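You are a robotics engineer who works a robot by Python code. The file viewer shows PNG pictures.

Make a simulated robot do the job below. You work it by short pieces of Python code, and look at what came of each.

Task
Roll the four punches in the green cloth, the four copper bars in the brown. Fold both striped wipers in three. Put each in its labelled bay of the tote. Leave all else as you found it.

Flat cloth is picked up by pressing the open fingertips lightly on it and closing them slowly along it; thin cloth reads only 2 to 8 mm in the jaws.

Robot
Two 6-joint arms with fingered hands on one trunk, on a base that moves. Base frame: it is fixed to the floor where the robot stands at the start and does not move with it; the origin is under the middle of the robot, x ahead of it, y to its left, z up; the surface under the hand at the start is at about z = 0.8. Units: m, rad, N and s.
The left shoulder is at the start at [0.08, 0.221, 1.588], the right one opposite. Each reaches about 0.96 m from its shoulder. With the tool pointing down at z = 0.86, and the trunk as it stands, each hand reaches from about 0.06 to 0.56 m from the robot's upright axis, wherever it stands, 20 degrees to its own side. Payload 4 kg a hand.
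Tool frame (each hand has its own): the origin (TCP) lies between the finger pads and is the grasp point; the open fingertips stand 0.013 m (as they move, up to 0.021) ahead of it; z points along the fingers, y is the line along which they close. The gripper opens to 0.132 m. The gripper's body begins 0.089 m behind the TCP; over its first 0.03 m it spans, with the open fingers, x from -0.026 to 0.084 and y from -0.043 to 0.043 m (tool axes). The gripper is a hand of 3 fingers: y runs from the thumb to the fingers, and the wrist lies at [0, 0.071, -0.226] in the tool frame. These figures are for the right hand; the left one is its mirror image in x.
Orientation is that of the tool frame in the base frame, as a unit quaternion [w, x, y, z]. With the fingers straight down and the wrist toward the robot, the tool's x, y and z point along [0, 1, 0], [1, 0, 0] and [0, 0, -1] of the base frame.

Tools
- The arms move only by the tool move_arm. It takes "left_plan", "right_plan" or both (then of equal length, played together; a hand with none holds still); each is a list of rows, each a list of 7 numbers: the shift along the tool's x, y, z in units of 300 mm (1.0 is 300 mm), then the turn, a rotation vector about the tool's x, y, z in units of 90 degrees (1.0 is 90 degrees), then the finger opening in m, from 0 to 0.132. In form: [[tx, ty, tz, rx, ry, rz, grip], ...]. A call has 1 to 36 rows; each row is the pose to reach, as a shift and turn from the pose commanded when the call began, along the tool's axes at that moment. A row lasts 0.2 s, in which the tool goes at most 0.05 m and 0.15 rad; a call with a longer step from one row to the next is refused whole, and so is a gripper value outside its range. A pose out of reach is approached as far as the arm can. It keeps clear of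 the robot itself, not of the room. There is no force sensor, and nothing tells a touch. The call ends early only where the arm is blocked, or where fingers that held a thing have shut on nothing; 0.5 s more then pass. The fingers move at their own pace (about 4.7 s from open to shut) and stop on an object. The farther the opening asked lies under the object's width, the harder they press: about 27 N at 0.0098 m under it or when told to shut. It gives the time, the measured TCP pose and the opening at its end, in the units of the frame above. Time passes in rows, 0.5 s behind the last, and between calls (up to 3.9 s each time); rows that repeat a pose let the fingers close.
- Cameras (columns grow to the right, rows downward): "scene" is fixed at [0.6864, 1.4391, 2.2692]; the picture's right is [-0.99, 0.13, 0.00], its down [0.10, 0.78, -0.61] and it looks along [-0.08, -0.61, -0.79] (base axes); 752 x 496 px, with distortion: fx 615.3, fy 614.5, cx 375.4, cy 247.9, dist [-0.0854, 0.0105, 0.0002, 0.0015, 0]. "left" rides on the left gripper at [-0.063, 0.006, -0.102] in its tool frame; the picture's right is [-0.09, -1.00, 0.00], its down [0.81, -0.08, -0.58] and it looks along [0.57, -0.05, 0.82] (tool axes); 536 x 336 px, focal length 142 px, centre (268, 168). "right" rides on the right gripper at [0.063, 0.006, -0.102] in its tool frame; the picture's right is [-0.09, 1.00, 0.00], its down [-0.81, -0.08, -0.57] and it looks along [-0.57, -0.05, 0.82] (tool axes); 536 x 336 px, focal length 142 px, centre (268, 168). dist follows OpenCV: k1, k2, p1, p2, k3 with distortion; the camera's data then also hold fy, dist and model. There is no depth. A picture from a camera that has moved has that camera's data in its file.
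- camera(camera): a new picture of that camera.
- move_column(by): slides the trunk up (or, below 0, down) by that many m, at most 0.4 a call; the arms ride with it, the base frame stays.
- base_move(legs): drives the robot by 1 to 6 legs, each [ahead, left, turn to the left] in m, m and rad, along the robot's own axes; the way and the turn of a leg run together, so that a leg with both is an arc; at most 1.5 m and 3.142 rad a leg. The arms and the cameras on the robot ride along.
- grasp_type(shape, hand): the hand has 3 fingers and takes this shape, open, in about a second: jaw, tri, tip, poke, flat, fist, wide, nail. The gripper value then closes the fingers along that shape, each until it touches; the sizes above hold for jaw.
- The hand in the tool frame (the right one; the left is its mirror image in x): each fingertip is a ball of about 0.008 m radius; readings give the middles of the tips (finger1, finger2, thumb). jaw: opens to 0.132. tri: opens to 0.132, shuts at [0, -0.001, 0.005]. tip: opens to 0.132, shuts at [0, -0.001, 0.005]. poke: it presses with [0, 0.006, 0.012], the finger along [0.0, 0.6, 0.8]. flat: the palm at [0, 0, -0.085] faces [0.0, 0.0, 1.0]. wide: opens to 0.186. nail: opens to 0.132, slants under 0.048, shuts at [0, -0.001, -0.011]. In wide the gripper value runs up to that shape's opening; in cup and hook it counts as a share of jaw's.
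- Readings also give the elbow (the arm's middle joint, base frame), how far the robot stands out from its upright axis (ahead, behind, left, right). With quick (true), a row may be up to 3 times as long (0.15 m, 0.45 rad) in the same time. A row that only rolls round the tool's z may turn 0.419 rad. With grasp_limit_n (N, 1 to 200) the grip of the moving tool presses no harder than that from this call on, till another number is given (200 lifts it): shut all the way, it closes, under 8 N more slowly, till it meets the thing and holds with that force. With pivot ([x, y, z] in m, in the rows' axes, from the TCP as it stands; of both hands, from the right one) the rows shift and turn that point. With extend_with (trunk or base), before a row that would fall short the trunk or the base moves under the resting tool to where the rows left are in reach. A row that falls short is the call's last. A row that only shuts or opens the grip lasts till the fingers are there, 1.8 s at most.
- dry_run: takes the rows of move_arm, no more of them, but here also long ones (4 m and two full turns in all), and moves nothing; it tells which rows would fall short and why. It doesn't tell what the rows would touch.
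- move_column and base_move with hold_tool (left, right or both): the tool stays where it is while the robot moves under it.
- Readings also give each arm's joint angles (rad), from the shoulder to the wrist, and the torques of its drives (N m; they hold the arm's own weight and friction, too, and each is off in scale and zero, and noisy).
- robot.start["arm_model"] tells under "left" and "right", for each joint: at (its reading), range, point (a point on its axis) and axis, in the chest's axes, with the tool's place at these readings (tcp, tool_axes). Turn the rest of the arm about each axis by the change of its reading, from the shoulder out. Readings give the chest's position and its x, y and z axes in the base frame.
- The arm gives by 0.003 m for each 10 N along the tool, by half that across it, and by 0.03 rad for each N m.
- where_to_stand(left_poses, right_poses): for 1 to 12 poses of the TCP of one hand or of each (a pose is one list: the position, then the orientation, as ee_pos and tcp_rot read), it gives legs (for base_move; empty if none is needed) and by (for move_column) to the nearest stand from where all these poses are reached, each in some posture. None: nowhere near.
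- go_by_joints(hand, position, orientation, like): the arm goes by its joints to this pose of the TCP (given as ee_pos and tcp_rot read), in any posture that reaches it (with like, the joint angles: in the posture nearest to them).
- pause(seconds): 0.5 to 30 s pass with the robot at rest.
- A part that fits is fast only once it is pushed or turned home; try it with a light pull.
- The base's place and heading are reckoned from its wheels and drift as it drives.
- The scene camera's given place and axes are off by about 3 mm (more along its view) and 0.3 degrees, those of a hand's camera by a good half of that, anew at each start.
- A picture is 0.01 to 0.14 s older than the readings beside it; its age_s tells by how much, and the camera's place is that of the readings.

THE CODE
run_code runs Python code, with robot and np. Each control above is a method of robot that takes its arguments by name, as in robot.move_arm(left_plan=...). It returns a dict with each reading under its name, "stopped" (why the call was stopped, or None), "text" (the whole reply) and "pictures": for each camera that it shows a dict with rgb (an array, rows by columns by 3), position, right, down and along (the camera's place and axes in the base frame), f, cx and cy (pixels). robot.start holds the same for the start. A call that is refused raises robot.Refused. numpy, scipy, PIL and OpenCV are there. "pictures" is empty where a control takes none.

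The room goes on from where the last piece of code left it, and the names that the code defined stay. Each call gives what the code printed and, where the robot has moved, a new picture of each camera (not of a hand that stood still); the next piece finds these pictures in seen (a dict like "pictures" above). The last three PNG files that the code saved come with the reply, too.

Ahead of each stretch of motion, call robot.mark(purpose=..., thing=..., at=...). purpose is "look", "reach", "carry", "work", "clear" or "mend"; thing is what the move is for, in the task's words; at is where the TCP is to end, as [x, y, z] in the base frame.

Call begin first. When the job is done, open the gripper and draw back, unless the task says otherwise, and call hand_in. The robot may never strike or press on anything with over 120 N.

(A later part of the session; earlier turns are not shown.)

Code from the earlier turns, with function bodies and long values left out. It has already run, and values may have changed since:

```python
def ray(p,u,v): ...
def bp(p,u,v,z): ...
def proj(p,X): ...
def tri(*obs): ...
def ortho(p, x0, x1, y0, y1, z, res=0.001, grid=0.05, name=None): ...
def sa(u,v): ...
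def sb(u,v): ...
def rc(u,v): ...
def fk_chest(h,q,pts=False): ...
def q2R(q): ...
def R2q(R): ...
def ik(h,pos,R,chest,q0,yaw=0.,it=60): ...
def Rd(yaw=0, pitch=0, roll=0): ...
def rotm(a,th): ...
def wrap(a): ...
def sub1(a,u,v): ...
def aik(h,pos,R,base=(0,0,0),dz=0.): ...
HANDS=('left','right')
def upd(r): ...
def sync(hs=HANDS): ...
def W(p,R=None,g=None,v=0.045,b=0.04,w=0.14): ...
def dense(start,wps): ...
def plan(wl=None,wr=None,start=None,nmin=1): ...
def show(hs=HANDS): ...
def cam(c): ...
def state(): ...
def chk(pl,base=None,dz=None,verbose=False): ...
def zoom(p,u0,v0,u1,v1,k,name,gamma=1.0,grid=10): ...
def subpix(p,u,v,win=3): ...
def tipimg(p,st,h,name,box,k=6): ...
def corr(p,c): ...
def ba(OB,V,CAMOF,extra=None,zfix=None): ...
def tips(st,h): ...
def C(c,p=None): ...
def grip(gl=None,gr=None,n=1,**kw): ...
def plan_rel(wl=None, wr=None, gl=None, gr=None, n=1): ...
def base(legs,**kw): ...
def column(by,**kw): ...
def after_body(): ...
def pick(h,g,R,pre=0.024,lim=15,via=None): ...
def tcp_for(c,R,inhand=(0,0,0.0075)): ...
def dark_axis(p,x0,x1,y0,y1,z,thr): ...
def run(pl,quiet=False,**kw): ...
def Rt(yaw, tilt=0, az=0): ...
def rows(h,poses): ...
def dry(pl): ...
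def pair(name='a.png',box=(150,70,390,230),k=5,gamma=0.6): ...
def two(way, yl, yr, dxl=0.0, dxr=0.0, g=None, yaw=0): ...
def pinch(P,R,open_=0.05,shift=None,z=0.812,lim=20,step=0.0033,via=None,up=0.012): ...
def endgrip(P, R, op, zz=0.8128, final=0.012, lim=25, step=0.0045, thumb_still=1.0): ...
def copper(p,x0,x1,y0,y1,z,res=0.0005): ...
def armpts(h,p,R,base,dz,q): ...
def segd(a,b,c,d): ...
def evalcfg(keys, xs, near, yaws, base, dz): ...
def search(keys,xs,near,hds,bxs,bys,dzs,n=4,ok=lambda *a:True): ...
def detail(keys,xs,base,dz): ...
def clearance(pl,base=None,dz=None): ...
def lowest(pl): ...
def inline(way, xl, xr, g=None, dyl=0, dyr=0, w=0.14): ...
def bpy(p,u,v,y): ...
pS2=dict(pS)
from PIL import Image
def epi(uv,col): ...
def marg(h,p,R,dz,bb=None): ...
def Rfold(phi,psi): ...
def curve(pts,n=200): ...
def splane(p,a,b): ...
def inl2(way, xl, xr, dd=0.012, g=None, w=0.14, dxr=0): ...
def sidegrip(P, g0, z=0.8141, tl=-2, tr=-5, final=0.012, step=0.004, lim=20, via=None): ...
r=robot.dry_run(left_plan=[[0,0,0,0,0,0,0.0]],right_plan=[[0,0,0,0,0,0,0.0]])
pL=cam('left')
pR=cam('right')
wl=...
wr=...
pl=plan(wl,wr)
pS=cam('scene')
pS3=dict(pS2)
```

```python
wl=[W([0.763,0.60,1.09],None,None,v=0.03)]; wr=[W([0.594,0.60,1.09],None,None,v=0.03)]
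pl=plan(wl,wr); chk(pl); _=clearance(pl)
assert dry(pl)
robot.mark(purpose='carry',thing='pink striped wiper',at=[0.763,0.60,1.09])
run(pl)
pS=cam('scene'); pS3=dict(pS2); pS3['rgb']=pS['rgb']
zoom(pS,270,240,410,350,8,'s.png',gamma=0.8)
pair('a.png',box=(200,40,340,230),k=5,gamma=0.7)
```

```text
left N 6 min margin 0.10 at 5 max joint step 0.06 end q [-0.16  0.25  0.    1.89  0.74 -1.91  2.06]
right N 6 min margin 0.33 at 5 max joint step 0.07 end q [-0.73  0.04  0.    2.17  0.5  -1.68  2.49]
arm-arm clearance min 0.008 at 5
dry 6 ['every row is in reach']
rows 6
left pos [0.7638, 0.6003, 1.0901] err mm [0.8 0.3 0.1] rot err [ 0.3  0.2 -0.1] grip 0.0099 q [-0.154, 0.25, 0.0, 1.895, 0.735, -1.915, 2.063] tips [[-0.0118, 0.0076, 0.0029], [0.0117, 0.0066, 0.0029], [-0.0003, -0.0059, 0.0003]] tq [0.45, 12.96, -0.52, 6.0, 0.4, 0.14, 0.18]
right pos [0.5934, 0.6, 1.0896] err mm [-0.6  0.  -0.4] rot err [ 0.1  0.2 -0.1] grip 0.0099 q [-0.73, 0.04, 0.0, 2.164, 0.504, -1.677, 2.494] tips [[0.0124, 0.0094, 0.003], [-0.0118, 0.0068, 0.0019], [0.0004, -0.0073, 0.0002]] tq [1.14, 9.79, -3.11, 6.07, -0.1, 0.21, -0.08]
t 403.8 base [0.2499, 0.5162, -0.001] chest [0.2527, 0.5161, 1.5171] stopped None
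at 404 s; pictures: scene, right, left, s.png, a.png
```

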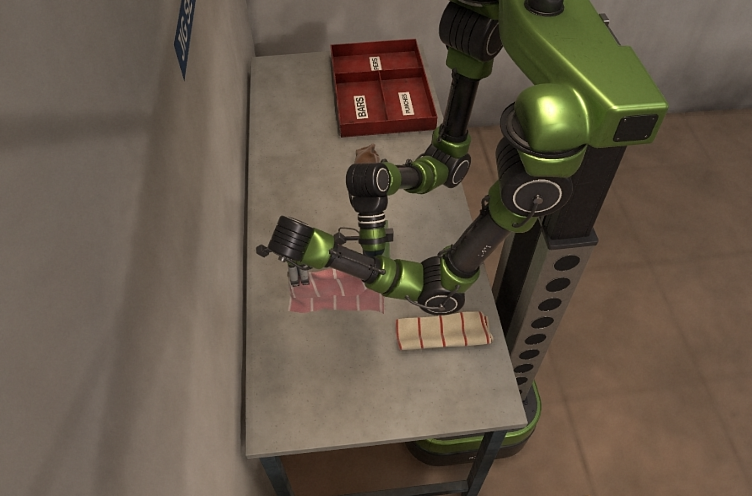

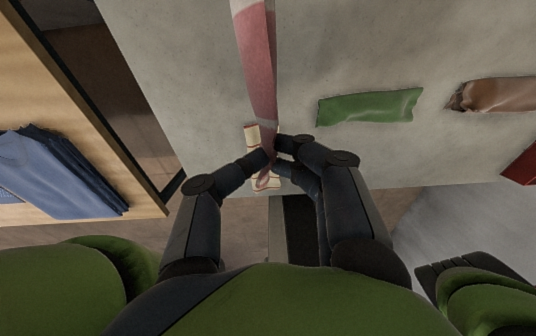

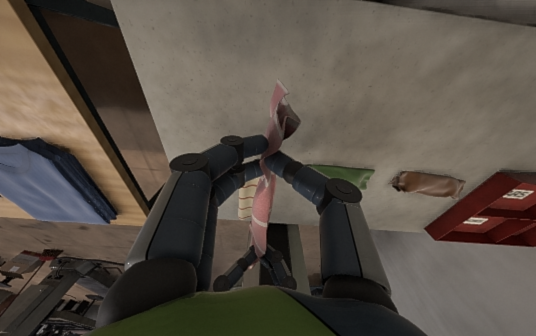

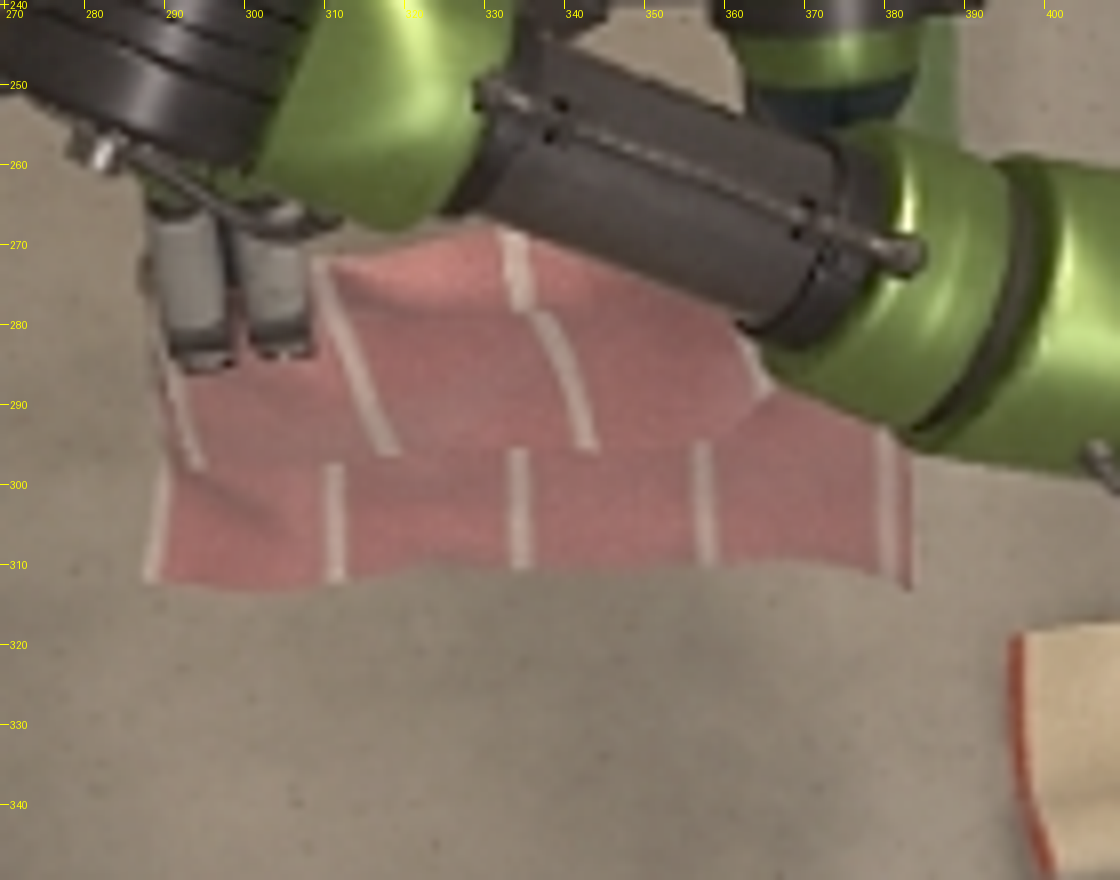

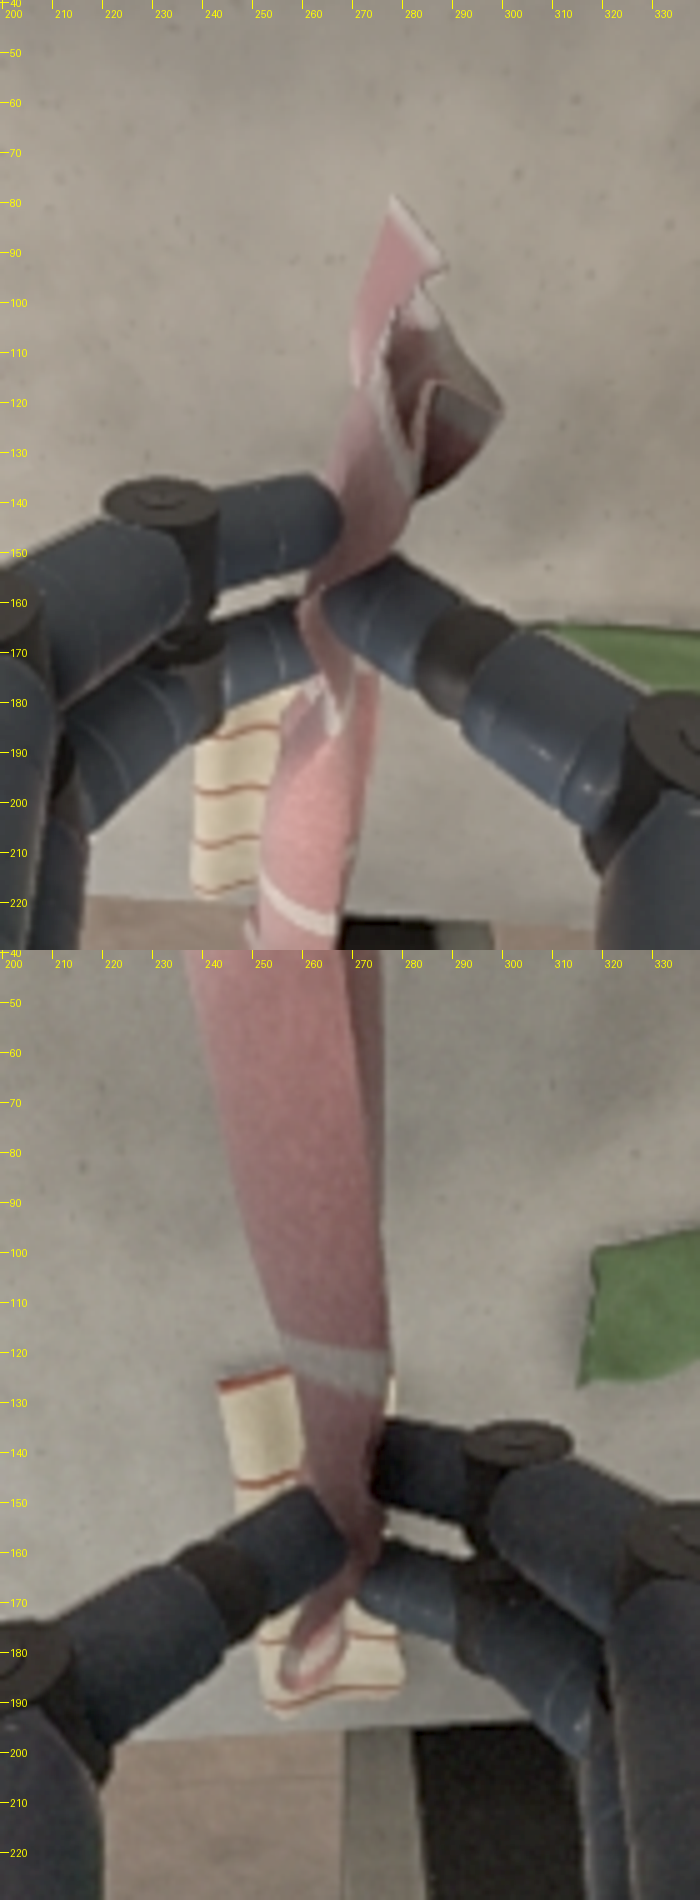

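```python
pL=cam('left'); cL=C('left',pL); pR=cam('right'); cR=C('right',pR); pS=cam('scene'); pS3=dict(pS2); pS3['rgb']=pS['rgb']
print('long far',tri((pS3,287.5,312),(cL,277.5,78.5)))
for uv in [(278,100),(276,108),(273,116)]: print('short far',uv,tri((pS3,293.5,298),(cL,*uv)))
for uv in [(288,312),(311.5,312),(334.5,310.5),(358,310),(383,313),(294,298),(318,296),(343,295.5),(365,288),(333,268)]:
    print(uv,[np.round(bpy(pS3,*uv,y),3).tolist() for y in (0.59,0.60,0.61,0.62)])
# hand outline from the right camera: joints lie in tool x = +0.012 (finger1) / 0 (thumb)
def toolpt(uv,x0):
    o=np.array([0.063,0.006,-0.102]); d=np.array([-0.57,-0.05,0.82])+(uv[0]-268)/142*np.array([-0.09,1,0])+(uv[1]-168)/142*np.array([-0.81,-0.08,-0.57])
    return (o+d*(x0-o[0])/d[0]).round(4)
for n,uv,x0 in [('f dip',(303,138),0.021),('f pip',(342,157),0.023),('f pip outer',(360,157),0.023),('f base outer',(410,280),0.023),('t dip',(238,163),0.008),('t pip',(198,187),0.011),('t pip outer',(181,190),0.011),('t base outer',(158,275),0.011)]:
    print(n,toolpt(uv,x0))
zoom(pS,320,30,450,145,9,'s.png',gamma=0.8)
```

```text
long far (array([0.8116, 0.5903, 0.9212]), [0.0006, 0.0006])
short far (278, 100) (array([0.7901, 0.5895, 0.9817]), [0.0001, 0.0001])
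short far (276, 108) (array([0.7857, 0.5934, 0.9913]), [0.0044, 0.0044])
short far (273, 116) (array([0.7818, 0.5989, 1.0037]), [0.0081, 0.0081])
(288, 312) [[0.811, 0.59, 0.92], [0.81, 0.6, 0.936], [0.808, 0.61, 0.952], [0.807, 0.62, 0.968]]
(311.5, 312) [[0.751, 0.59, 0.909], [0.751, 0.6, 0.925], [0.75, 0.61, 0.941], [0.749, 0.62, 0.957]]
(334.5, 310.5) [[0.692, 0.59, 0.904], [0.692, 0.6, 0.92], [0.692, 0.61, 0.936], [0.692, 0.62, 0.952]]
(358, 310) [[0.631, 0.59, 0.895], [0.631, 0.6, 0.911], [0.632, 0.61, 0.927], [0.633, 0.62, 0.943]]
(383, 313) [[0.565, 0.59, 0.867], [0.566, 0.6, 0.883], [0.568, 0.61, 0.9], [0.569, 0.62, 0.916]]
(294, 298) [[0.789, 0.59, 0.982], [0.788, 0.6, 0.997], [0.787, 0.61, 1.012], [0.785, 0.62, 1.027]]
(318, 296) [[0.729, 0.59, 0.98], [0.729, 0.6, 0.995], [0.728, 0.61, 1.01], [0.728, 0.62, 1.026]]
(343, 295.5) [[0.667, 0.59, 0.971], [0.667, 0.6, 0.986], [0.667, 0.61, 1.001], [0.668, 0.62, 1.017]]
(365, 288) [[0.611, 0.59, 0.994], [0.612, 0.6, 1.009], [0.613, 0.61, 1.024], [0.614, 0.62, 1.039]]
(333, 268) [[0.685, 0.59, 1.092], [0.685, 0.6, 1.106], [0.685, 0.61, 1.12], [0.686, 0.62, 1.134]]
f dip [ 0.021   0.0273 -0.0082]
f pip [ 0.023   0.0405 -0.0396]
f pip outer [ 0.023   0.0487 -0.0409]
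f base outer [ 0.023   0.0333 -0.0906]
t dip [ 0.008  -0.0212 -0.0136]
t pip [ 0.011  -0.0394 -0.041 ]
t pip outer [ 0.011  -0.0488 -0.0426]
t base outer [ 0.011  -0.0354 -0.0837]
at 406 s; pictures: s.png
```

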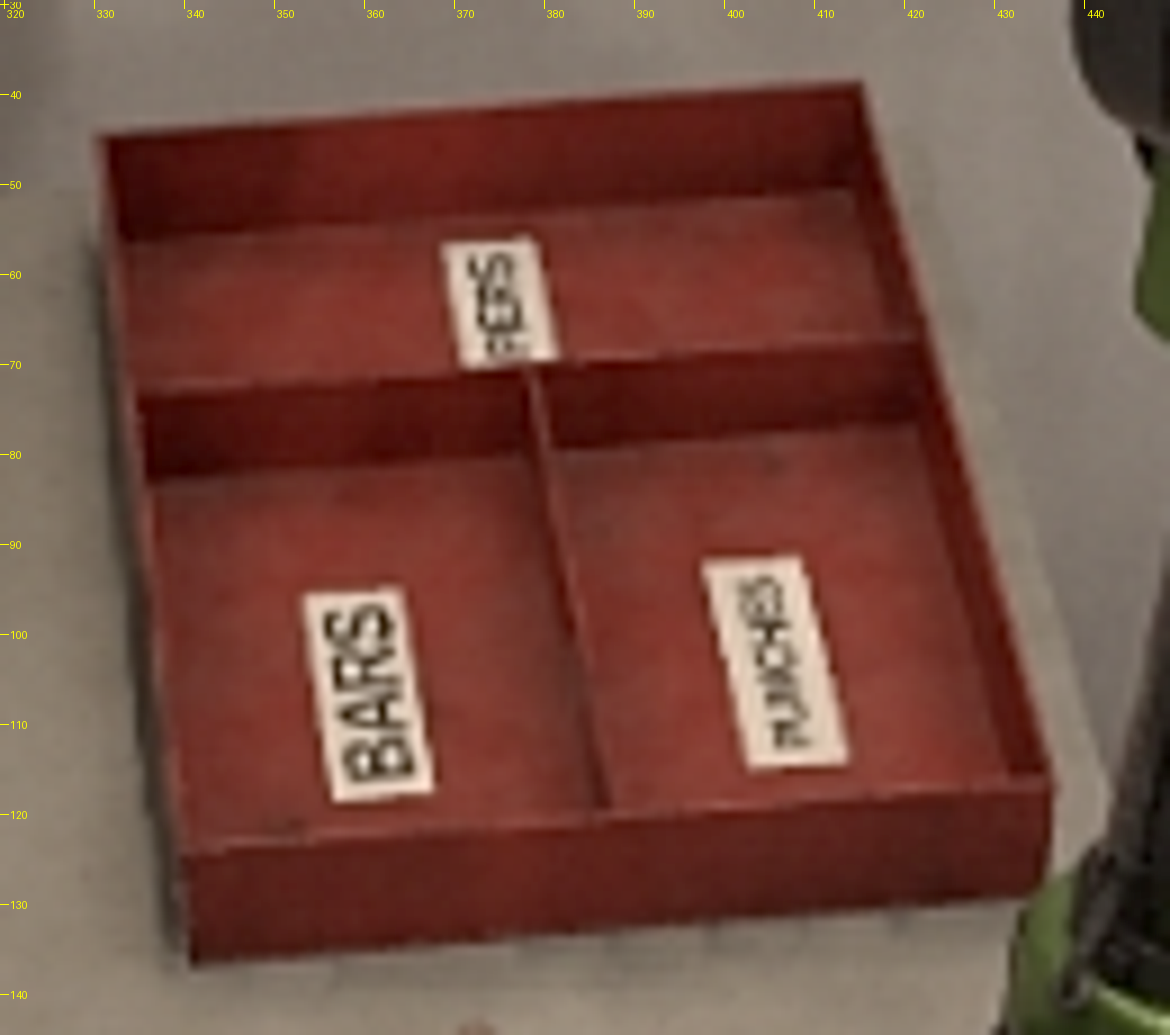

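```python
way=[(0.612,1.04,0,0.03,0.004),(0.645,0.995,0,0.025,0.008),(0.632,0.955,0,0.02,0.010),(0.535,0.845,0,0.022,0.012),(0.512,0.822,0,0.012,0.012)]
wl,wr=inline(way,0.763,0.594)
wr[0]['R']=Rt(-90,4,90); wr[1]['R']=Rt(-90,8,90); wr[2]['R']=Rt(-90,6,90)
pl=plan(wl,wr); chk(pl); print(np.round(clearance(pl),3)); lowest(pl)
st={h:pl[h][-1] for h in HANDS}
pl2=plan_rel([W([0.777,0.513,0.83],None,0.034,v=0.008,b=0.004),W([0.782,0.52,0.852],None,0.046,v=0.015)],None,gl=0.022) if False else None
ok=dry(pl)
```

```text
left N 17 min margin 0.13 at 0 max joint step 0.07 end q [-0.34  0.3   0.    1.01  0.72 -1.16  1.66]
right N 17 min margin 0.39 at 0 max joint step 0.10 end q [-0.48 -0.16  0.    1.56  0.68 -1.14  1.85]
arm-arm clearance min 0.013 at 0
[0.013 0.024 0.033 0.037 0.038 0.037 0.037 0.036 0.036 0.036 0.035 0.035 0.035 0.035 0.035 0.035 0.035]
left [1.062 1.015 0.975 0.94  0.908 0.877 0.846 0.824 0.809]
right [1.062 1.014 0.974 0.939 0.907 0.876 0.846 0.824 0.809]
dry 17 ['every row is in reach']
at 406 s; pictures: scene
```

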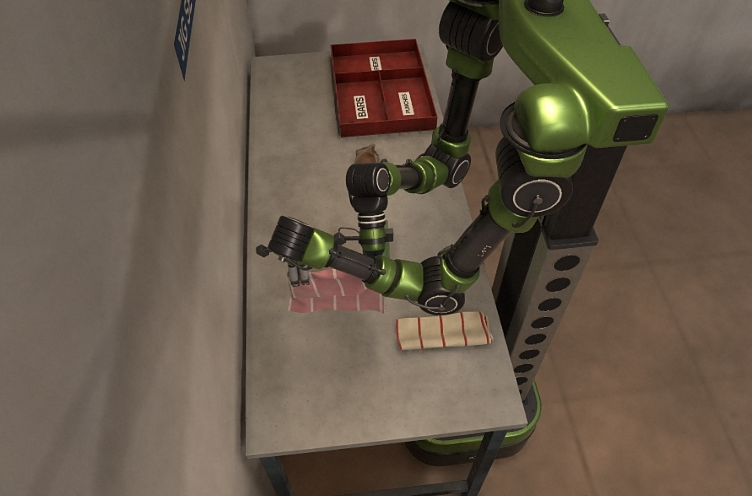

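```python
way=[(0.625,1.04,0,0.035,0.004),(0.675,0.998,0,0.028,0.008),(0.655,0.958,0,0.022,0.010),(0.535,0.845,0,0.024,0.012),(0.512,0.823,0,0.012,0.012)]
wl,wr=inline(way,0.763,0.594)
wr[0]['R']=Rt(-90,6,90); wr[1]['R']=Rt(-90,11,90); wr[2]['R']=Rt(-90,8,90)
pl=plan(wl,wr); c=clearance(pl); print(np.round(c,3)); assert min(c[2:])>0.025 and dry(pl)
robot.mark(purpose='mend',thing='pink striped wiper',at=[0.775,0.512,0.823])
run(pl)
pl=plan_rel([W([0.776,0.508,0.832],None,0.036,v=0.006,b=0.004),W([0.782,0.518,0.858],None,0.046,v=0.015)],None,gl=0.022)
run(pl)
pS=cam('scene'); pS3=dict(pS2); pS3['rgb']=pS['rgb']
pL=cam('left'); cL=C('left',pL); pR=cam('right'); cR=C('right',pR)
ims=[ortho(c,0.52,0.86,0.46,0.74,0.805,res=0.0005,grid=0.02) for c in (pS3,cL,cR)]
M=Image.new('RGB',(ims[0].width*3,ims[0].height))
for i,im in enumerate(ims): M.paste(im,(i*im.width,0))
M.save('o.png')
```

```text
arm-arm clearance min 0.012 at 0
[0.012 0.022 0.029 0.033 0.039 0.038 0.038 0.037 0.037 0.036 0.036 0.035 0.035 0.035 0.035 0.035 0.035]
dry 17 ['every row is in reach']
rows 17
left pos [0.7753, 0.5126, 0.8224] err mm [ 0.3  0.6 -0.6] rot err [ 0.3  0.2 -0.1] grip 0.0093 q [-0.333, 0.305, 0.0, 1.016, 0.714, -1.169, 1.667] tips [[-0.0115, 0.0064, 0.0027], [0.0117, 0.0066, 0.0029], [-0.0003, -0.0059, 0.0003]] tq [0.33, 13.17, -0.7, 6.05, 0.5, 0.13, 0.06]
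right pos [0.604, 0.5123, 0.8227] err mm [-2.   0.3 -0.3] rot err [ 0.2  0.1 -0. ] grip 0.0096 q [-0.492, -0.159, 0.0, 1.569, 0.679, -1.134, 1.854] tips [[0.0117, 0.0102, 0.0038], [-0.0118, 0.0068, 0.0019], [0.0004, -0.0073, 0.0002]] tq [1.46, 4.89, -3.07, 5.55, -0.25, 0.02, -0.13]
t 409.8 base [0.2499, 0.5162, -0.001] chest [0.2523, 0.5151, 1.5172] stopped None
rows 6
left pos [0.782, 0.5183, 0.8578] err mm [ 0.   0.3 -0.2] rot err [0.3 0.2 0. ] grip 0.0453 q [-0.318, 0.283, 0.0, 1.155, 0.689, -1.267, 1.733] tips [[-0.0122, 0.0305, 0.0048], [0.0121, 0.0308, 0.0043], [0.0002, -0.0324, 0.0042]] tq [0.55, 13.95, -0.82, 6.31, 0.27, 0.02, 0.16]
t 412.1 base [0.2499, 0.5162, -0.001] chest [0.2522, 0.5153, 1.5171] stopped None
at 412 s; pictures: scene, right, left, o.png
```

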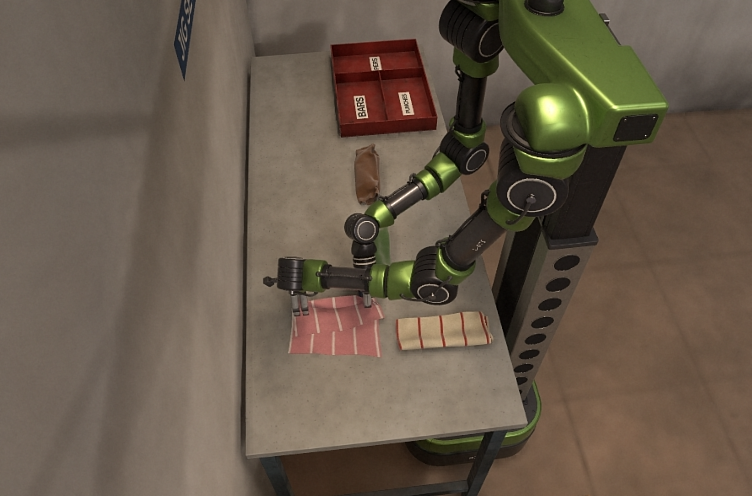

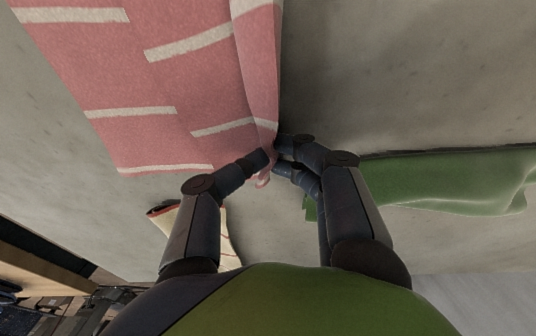

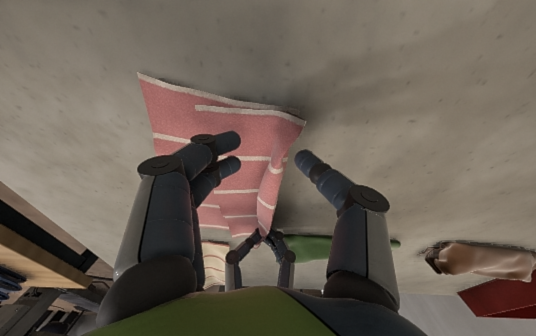

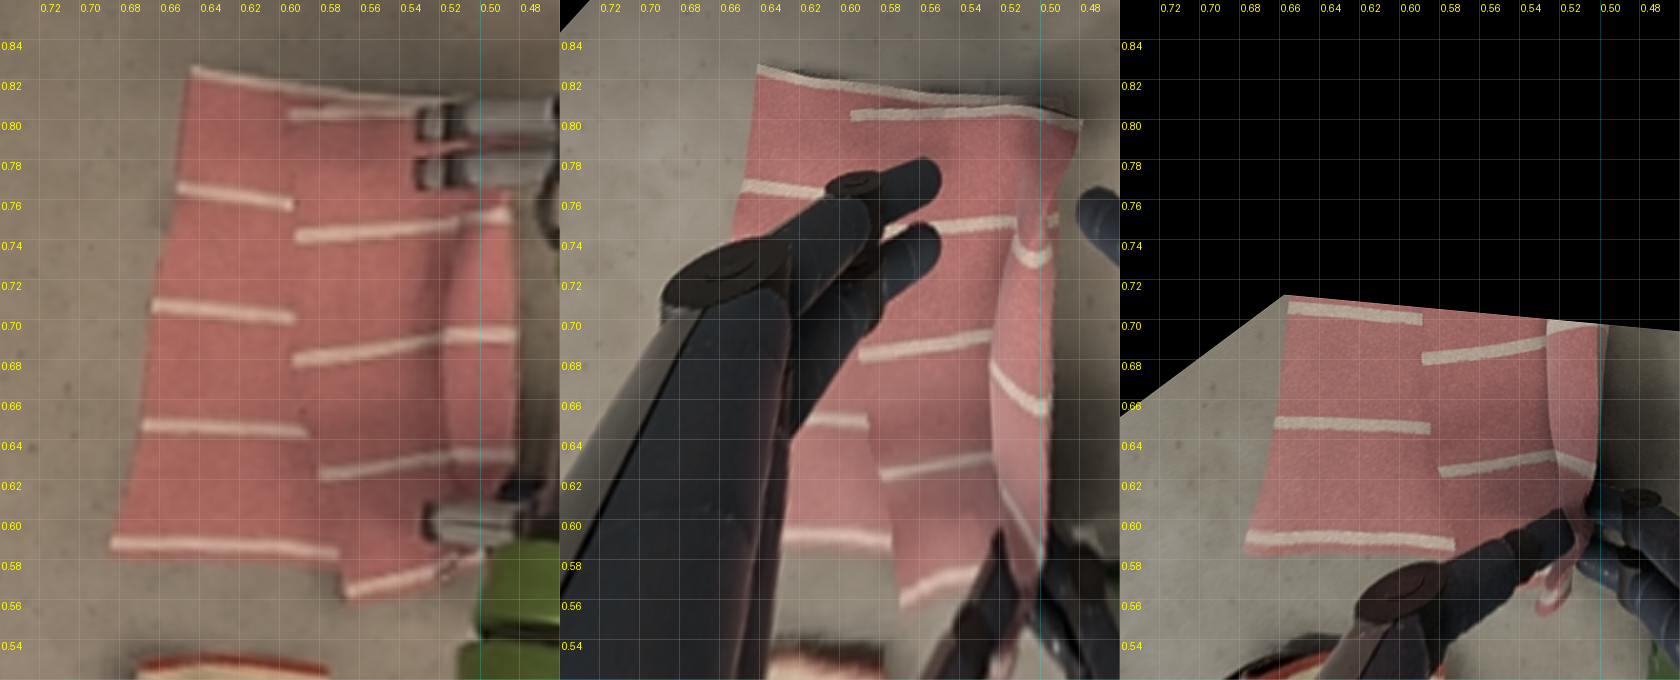

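```python
g0=0.045; final=0.012; R=Rt(90,2,90)
T=np.array([0.777,0.4735+0.009+0.5*g0,0.8135]); print('fingers at',T[1]+0.008+0.5*g0)
pl=plan([W(T+[0,0,0.024],R,g0,b=0.008,v=0.025),W(T,None,g0,v=0.008)],None); n=9; s=np.array([0,-(g0-final)/2,-0.0004])
pl['left'].append([T,R,g0])
for k in range(1,n+1): pl['left'].append([T+s*k/n,R,g0+(final-g0)*k/n])
pl['left'].append([T+s,R,0.0])
chk(pl); _=clearance(pl); assert dry(pl)
robot.mark(purpose='mend',thing='pink striped wiper',at=[float(v) for v in T+s])
run(pl,grasp_limit_n=20)
pS=cam('scene'); pS3=dict(pS2); pS3['rgb']=pS['rgb']
pL=cam('left'); cL=C('left',pL)
zoom(pL,150,50,350,250,5,'l.png',gamma=0.7)
ims=[ortho(c,0.52,0.86,0.44,0.72,0.805,res=0.0005,grid=0.02) for c in (pS3,cL)]
M=Image.new('RGB',(ims[0].width*2,ims[0].height))
for i,im in enumerate(ims): M.paste(im,(i*im.width,0))
M.save('o.png')
```

```text
fingers at 0.5355
left N 16 min margin 0.79 at 0 max joint step 0.05 end q [-0.4   0.36  0.    0.9   0.7  -1.09  1.69]
arm-arm clearance min 0.035 at 12
dry 16 ['every row is in reach']
rows 16
left pos [0.7777, 0.4891, 0.8134] err mm [0.7 0.6 0.3] rot err [ 0.3 -0.1 -0. ] grip 0.0102 q [-0.393, 0.36, 0.0, 0.913, 0.688, -1.094, 1.693] tips [[-0.0122, 0.0076, 0.0028], [0.0124, 0.0087, 0.0028], [-0.0004, -0.007, -0.0001]] tq [0.14, 12.83, -0.61, 5.25, 0.32, 0.09, 0.11]
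t 415.9 base [0.2499, 0.5162, -0.001] chest [0.2519, 0.5152, 1.5172] stopped None
at 416 s; pictures: scene, left, l.png, o.png
```

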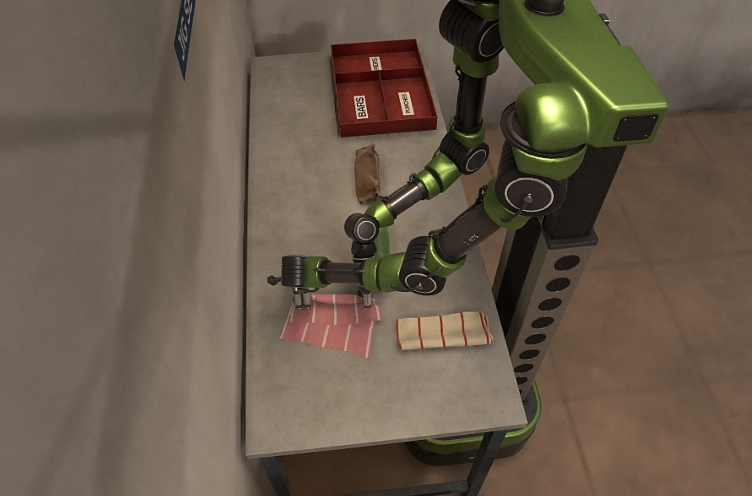

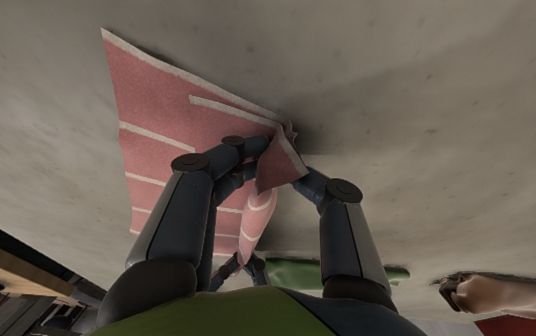

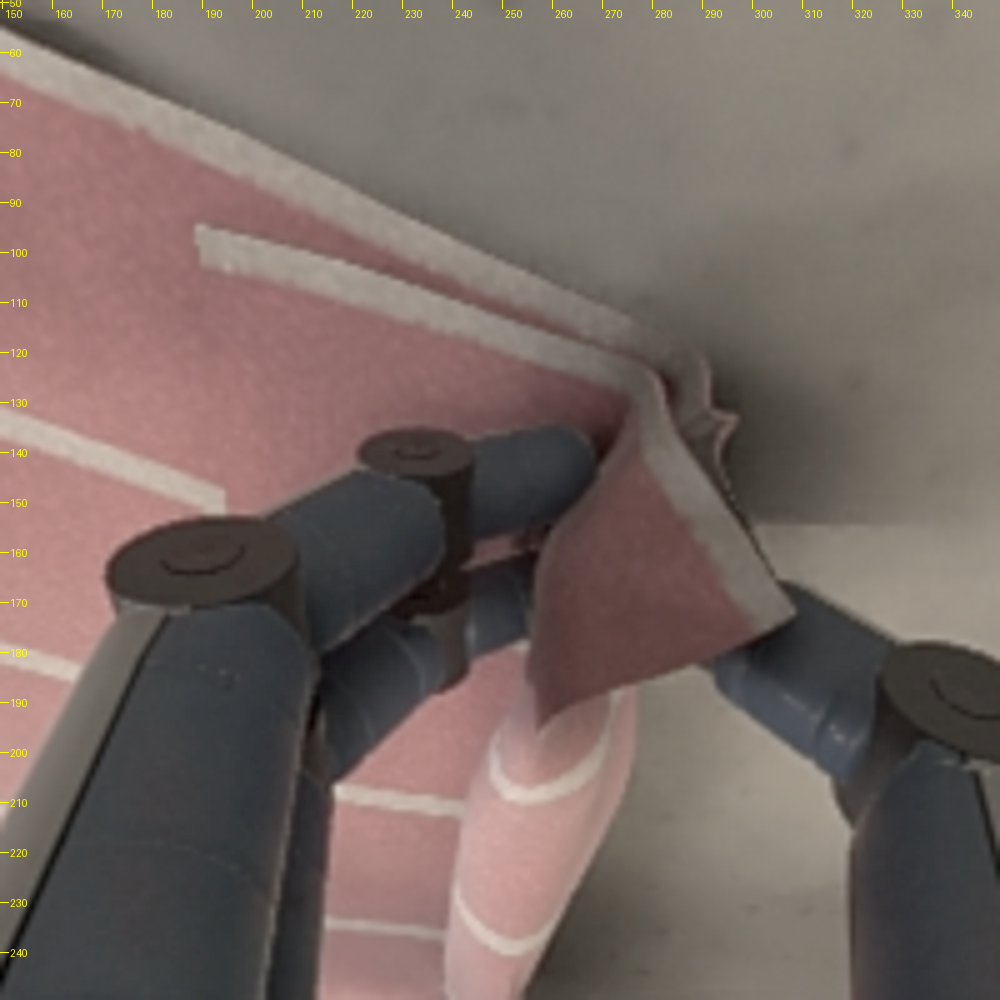

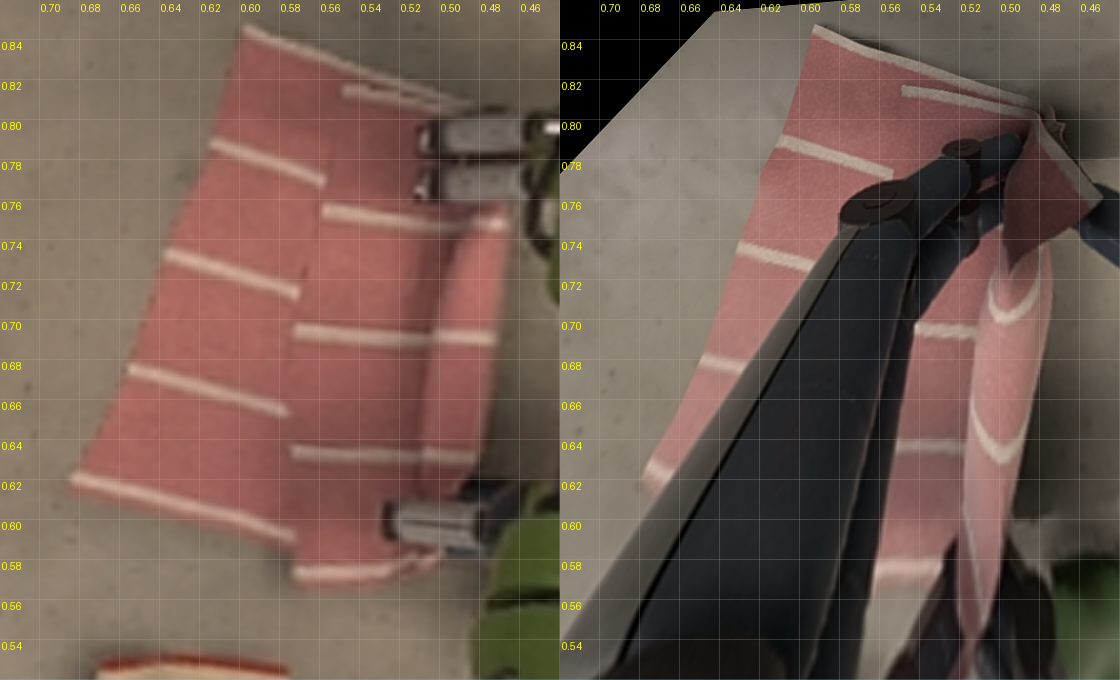

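```python
RLc=Rd(72,1.5); RRc=Rd(-108,1.5)
PL=np.array([0.799,0.596]); PR=np.array([0.632,0.660])
wl=[W([0.777,0.482,0.83],Rt(90,0),0.036,v=0.008,b=0.005),W([0.779,0.49,0.875],None,0.04,v=0.02,b=0.02),W([*PL,0.868],RLc,0.04,v=0.03)]
wr=[W([0.606,0.512,0.833],Rt(-90,0),0.03,v=0.006,b=0.005),W([0.608,0.522,0.868],None,0.04,v=0.02,b=0.02),W([*PR,0.868],RRc,0.04,v=0.035)]
pl=plan_rel(wl,wr,gl=0.022,gr=0.022); chk(pl); print(np.round(clearance(pl),3))
pl2=plan([W([*PL,0.812],RLc,0.04)],[W([*PR,0.812],RRc,0.04)],start={h:pl[h][-1] for h in HANDS}); chk(pl2); print(np.round(clearance(pl2),3))
ok=dry(pl)
```

```text
left N 10 min margin 0.44 at 9 max joint step 0.12 end q [-0.16  0.34  0.    1.11  0.66 -1.57  1.38]
right N 10 min margin 0.41 at 9 max joint step 0.15 end q [-0.82  0.09  0.    1.44  0.33 -0.93  2.59]
arm-arm clearance min 0.008 at 9
[0.035 0.035 0.035 0.035 0.035 0.036 0.037 0.022 0.012 0.008]
left N 3 min margin 0.49 at 0 max joint step 0.13 end q [-0.16  0.41  0.    0.82  0.67 -1.4   1.24]
right N 3 min margin 0.43 at 0 max joint step 0.10 end q [-0.82  0.13  0.    1.22  0.39 -0.77  2.51]
arm-arm clearance min 0.013 at 0
[0.013 0.023 0.029]
dry 10 ['every row is in reach']
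at 416 s; pictures: scene
```

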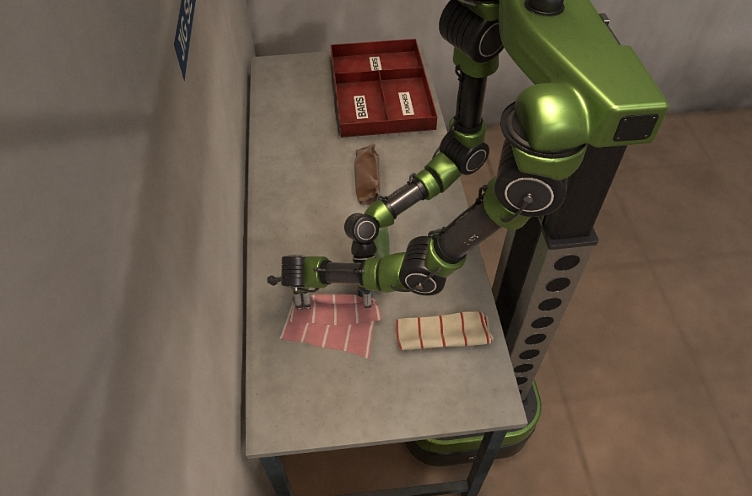

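```python
wr=[W([0.612,0.50,0.826],None,None,v=0.012,b=0.01),W([0.616,0.452,0.823],None,None,v=0.015)]
pl=plan(None,wr); chk(pl); c=clearance(pl); assert min(c)>0.024 and dry(pl)
robot.mark(purpose='mend',thing='pink striped wiper',at=[0.616,0.452,0.823])
run(pl)
pS=cam('scene'); pS3=dict(pS2); pS3['rgb']=pS['rgb']
pL=cam('left'); cL=C('left',pL); pR=cam('right'); cR=C('right',pR)
def o3(x0,x1,y0,y1,z=0.803,res=0.0005,cs=None):
    ims=[ortho(c,x0,x1,y0,y1,z,res=res,grid=0.02) for c in (cs or (pS3,cL,cR))]
    M=Image.new('RGB',(ims[0].width*len(ims),ims[0].height))
    for i,im in enumerate(ims): M.paste(im,(i*im.width,0))
    M.save('o.png')
def look():
    global pS,pS3,pL,cL,pR,cR
    pS=cam('scene'); pS3=dict(pS2); pS3['rgb']=pS['rgb']
    pL=cam('left'); cL=C('left',pL); pR=cam('right'); cR=C('right',pR)
o3(0.52,0.86,0.42,0.68)
```

```text
right N 5 min margin 0.75 at 4 max joint step 0.04 end q [-0.29 -0.19  0.    1.6   0.7  -1.26  1.69]
arm-arm clearance min 0.030 at 1
dry 5 ['every row is in reach']
rows 5
right pos [0.6137, 0.4519, 0.8228] err mm [-2.3 -0.1 -0.2] rot err [0.3 0.1 0.1] grip 0.0099 q [-0.295, -0.195, 0.0, 1.602, 0.709, -1.257, 1.689] tips [[0.0117, 0.0102, 0.0038], [-0.0118, 0.0068, 0.0019], [0.0004, -0.0073, 0.0002]] tq [1.28, 5.11, -3.01, 5.59, -0.23, 0.02, -0.1]
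t 417.5 base [0.25, 0.5162, -0.001] chest [0.2519, 0.5151, 1.5172] stopped None
at 418 s; pictures: scene, right, o.png
```

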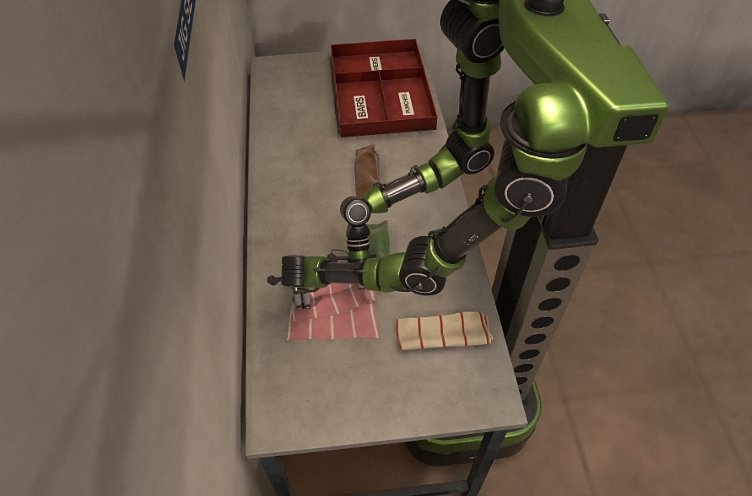

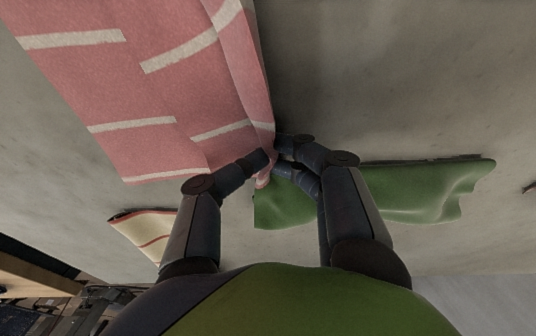

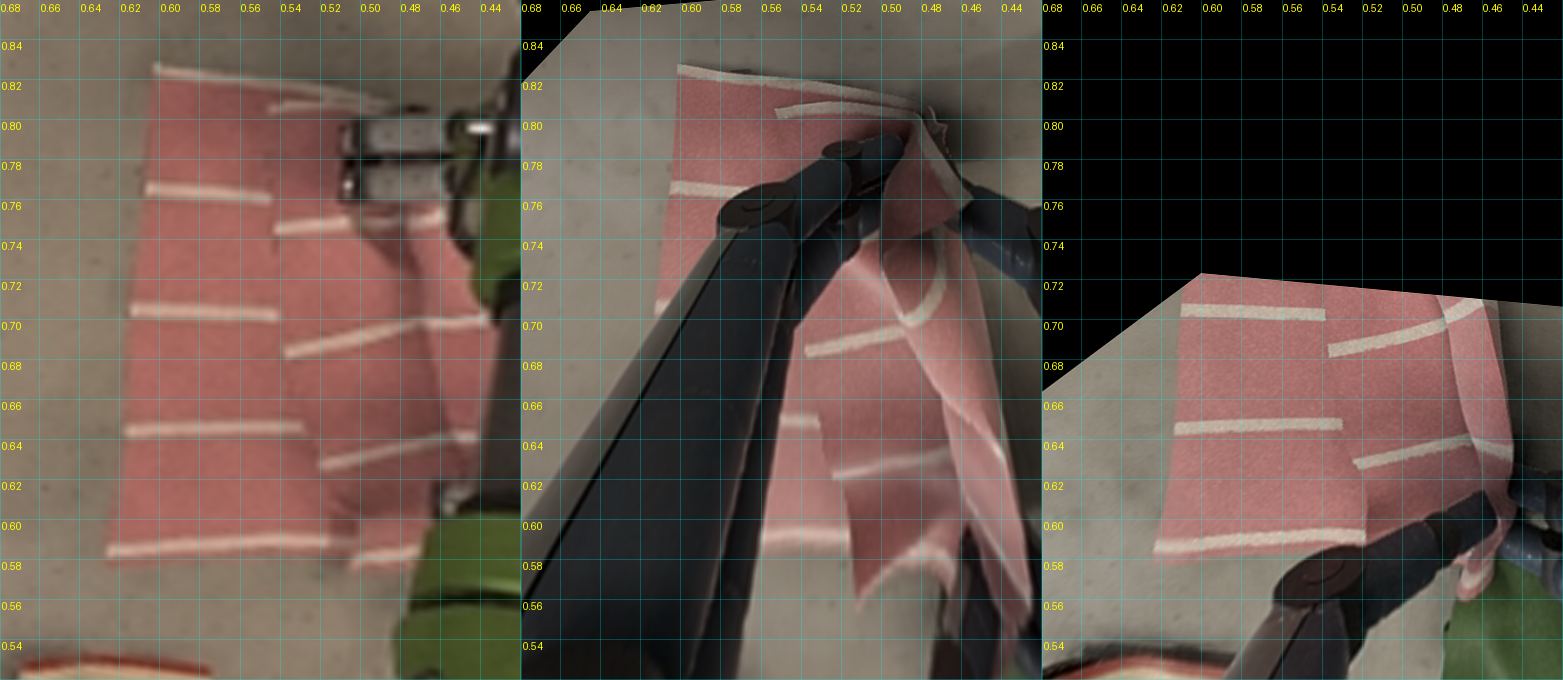

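```python
RLc=Rd(88,1.5); RRc=Rd(-92,1.5)
PL=np.array([0.795,0.586]); PR=np.array([0.611,0.602])
wl=[W([0.777,0.482,0.83],Rt(90,0),0.036,v=0.008,b=0.005),W([0.779,0.49,0.875],None,0.04,v=0.02,b=0.02),W([*PL,0.862],RLc,0.04,v=0.03)]
wr=[W([0.617,0.452,0.833],Rt(-90,0),0.03,v=0.005,b=0.005),W([0.617,0.465,0.872],None,0.04,v=0.02,b=0.02),W([*PR,0.862],RRc,0.04,v=0.04)]
pl=plan_rel(wl,wr,gl=0.022,gr=0.022); chk(pl); c=clearance(pl); print(np.round(c,3)); assert min(c)>0.022 and dry(pl)
robot.mark(purpose='mend',thing='pink striped wiper',at=[0.795,0.586,0.862])
run(pl); look(); o3(0.52,0.86,0.40,0.66)
```

```text
left N 10 min margin 0.62 at 9 max joint step 0.09 end q [-0.19  0.28  0.    1.18  0.68 -1.39  1.62]
right N 10 min margin 0.68 at 4 max joint step 0.11 end q [-0.71 -0.03  0.    1.56  0.54 -1.1   2.18]
arm-arm clearance min 0.032 at 5
[0.039 0.037 0.036 0.035 0.034 0.032 0.035 0.04  0.046 0.049]
dry 10 ['every row is in reach']
rows 10
left pos [0.7953, 0.5867, 0.8623] err mm [0.3 0.7 0.3] rot err [0.1 0.1 0.3] grip 0.0393 q [-0.18, 0.274, 0.0, 1.187, 0.674, -1.389, 1.621] tips [[-0.0125, 0.0281, 0.0051], [0.012, 0.0279, 0.0048], [-0.0002, -0.0294, 0.0048]] tq [0.31, 12.8, -0.78, 6.41, 0.35, -0.08, 0.19]
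right pos [0.6091, 0.6023, 0.8615] err mm [-1.9  0.3 -0.5] rot err [0.2 0.2 0. ] grip 0.0399 q [-0.721, -0.028, 0.0, 1.559, 0.539, -1.096, 2.18] tips [[0.0123, 0.0282, 0.0055], [-0.0119, 0.0284, 0.0057], [0.0002, -0.0289, 0.0042]] tq [1.7, 8.3, -2.98, 7.12, -0.01, 0.24, -0.21]
t 420.9 base [0.2499, 0.5161, -0.001] chest [0.2525, 0.5155, 1.5171] stopped None
at 421 s; pictures: scene, right, left, o.png
```

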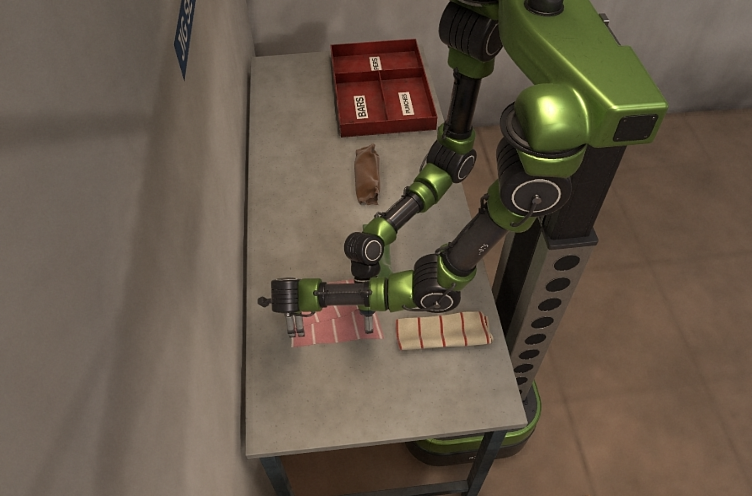

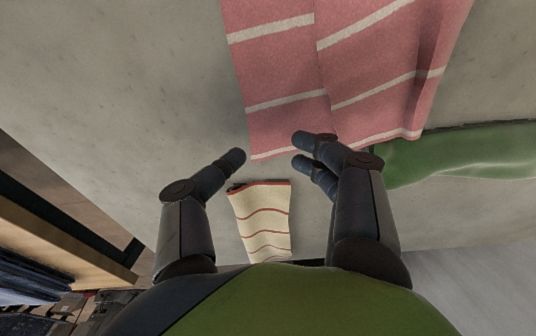

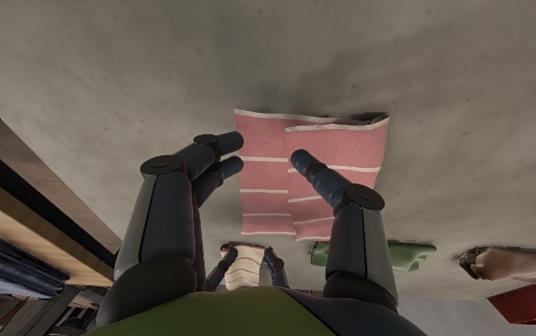

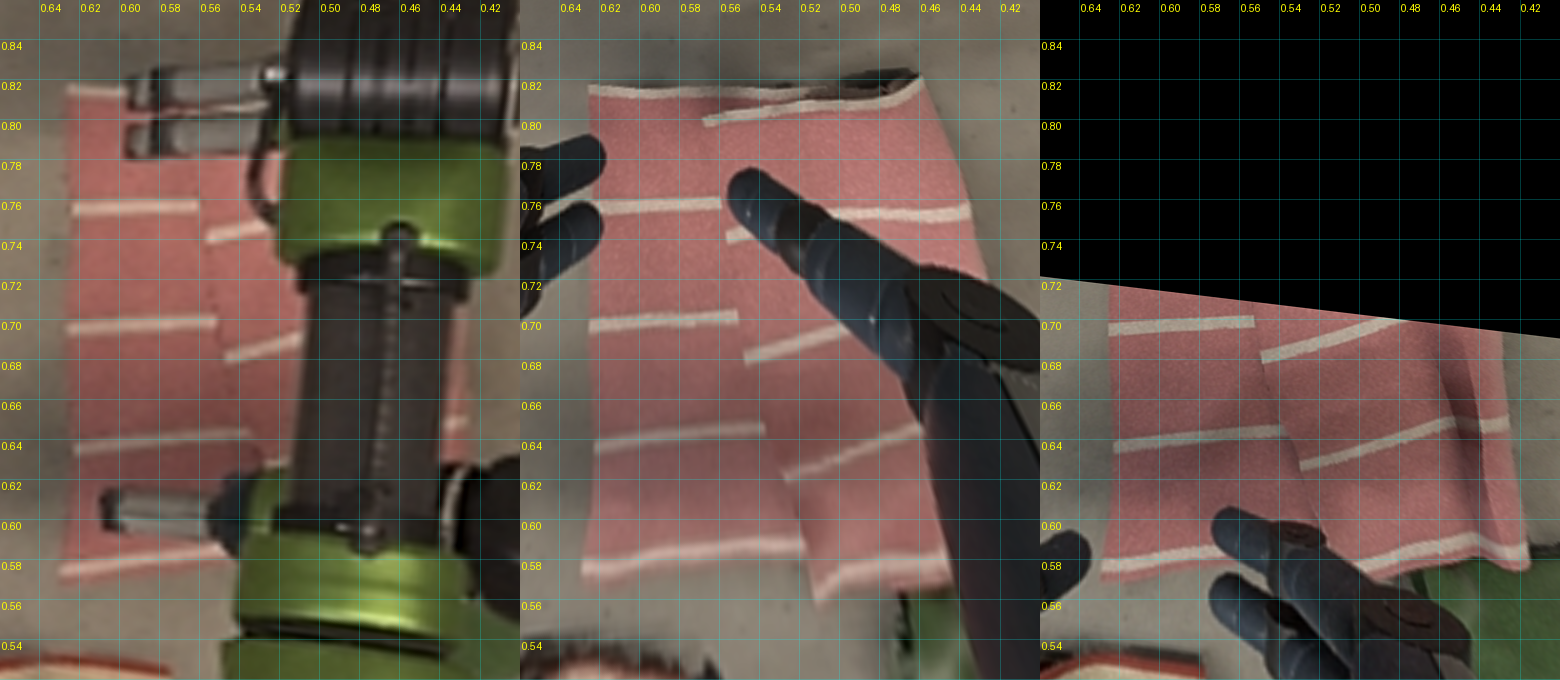

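```python
robot.mark(purpose='mend',thing='pink striped wiper',at=[0.787,0.626,0.812])
pinch({'left':(0.787,0.6075),'right':(0.605,0.6085)},{'left':Rd(90,1.5),'right':Rd(-90,1.5)},open_=0.04,shift={'left':(0,0.018),'right':(0,0.018)},z=0.8122,lim=20,up=0.016)
look(); pair('a.png',box=(170,70,370,230),k=5,gamma=0.7); zoom(pS,270,260,420,380,7,'s.png',gamma=0.8)
```

```text
rows 19
left pos [0.7872, 0.6257, 0.8133] err mm [0.2 0.2 1.1] rot err [0.3 0.1 0.5] grip 0.0069 q [-0.103, 0.272, 0.0, 1.038, 0.691, -1.3, 1.492] tips [[-0.012, 0.0071, 0.0028], [0.0116, 0.007, 0.0032], [0.0004, -0.0035, 0.0003]] tq [0.46, 11.81, -0.42, 4.79, 0.06, 0.09, 0.04]
right pos [0.603, 0.6263, 0.8124] err mm [-2.  -0.2  0.2] rot err [ 0.1  0.5 -0.3] grip 0.0081 q [-0.773, 0.042, 0.0, 1.333, 0.579, -0.953, 2.11] tips [[0.0121, 0.0065, 0.0027], [-0.0118, 0.0072, 0.0028], [0.0001, -0.0049, 0.0002]] tq [0.91, 8.93, -3.01, 5.74, -0.07, -0.02, -0.04]
t 425.0 base [0.2499, 0.5161, -0.001] chest [0.252, 0.5157, 1.5172] stopped None
at 425 s; pictures: scene, right, left, a.png, s.png
```

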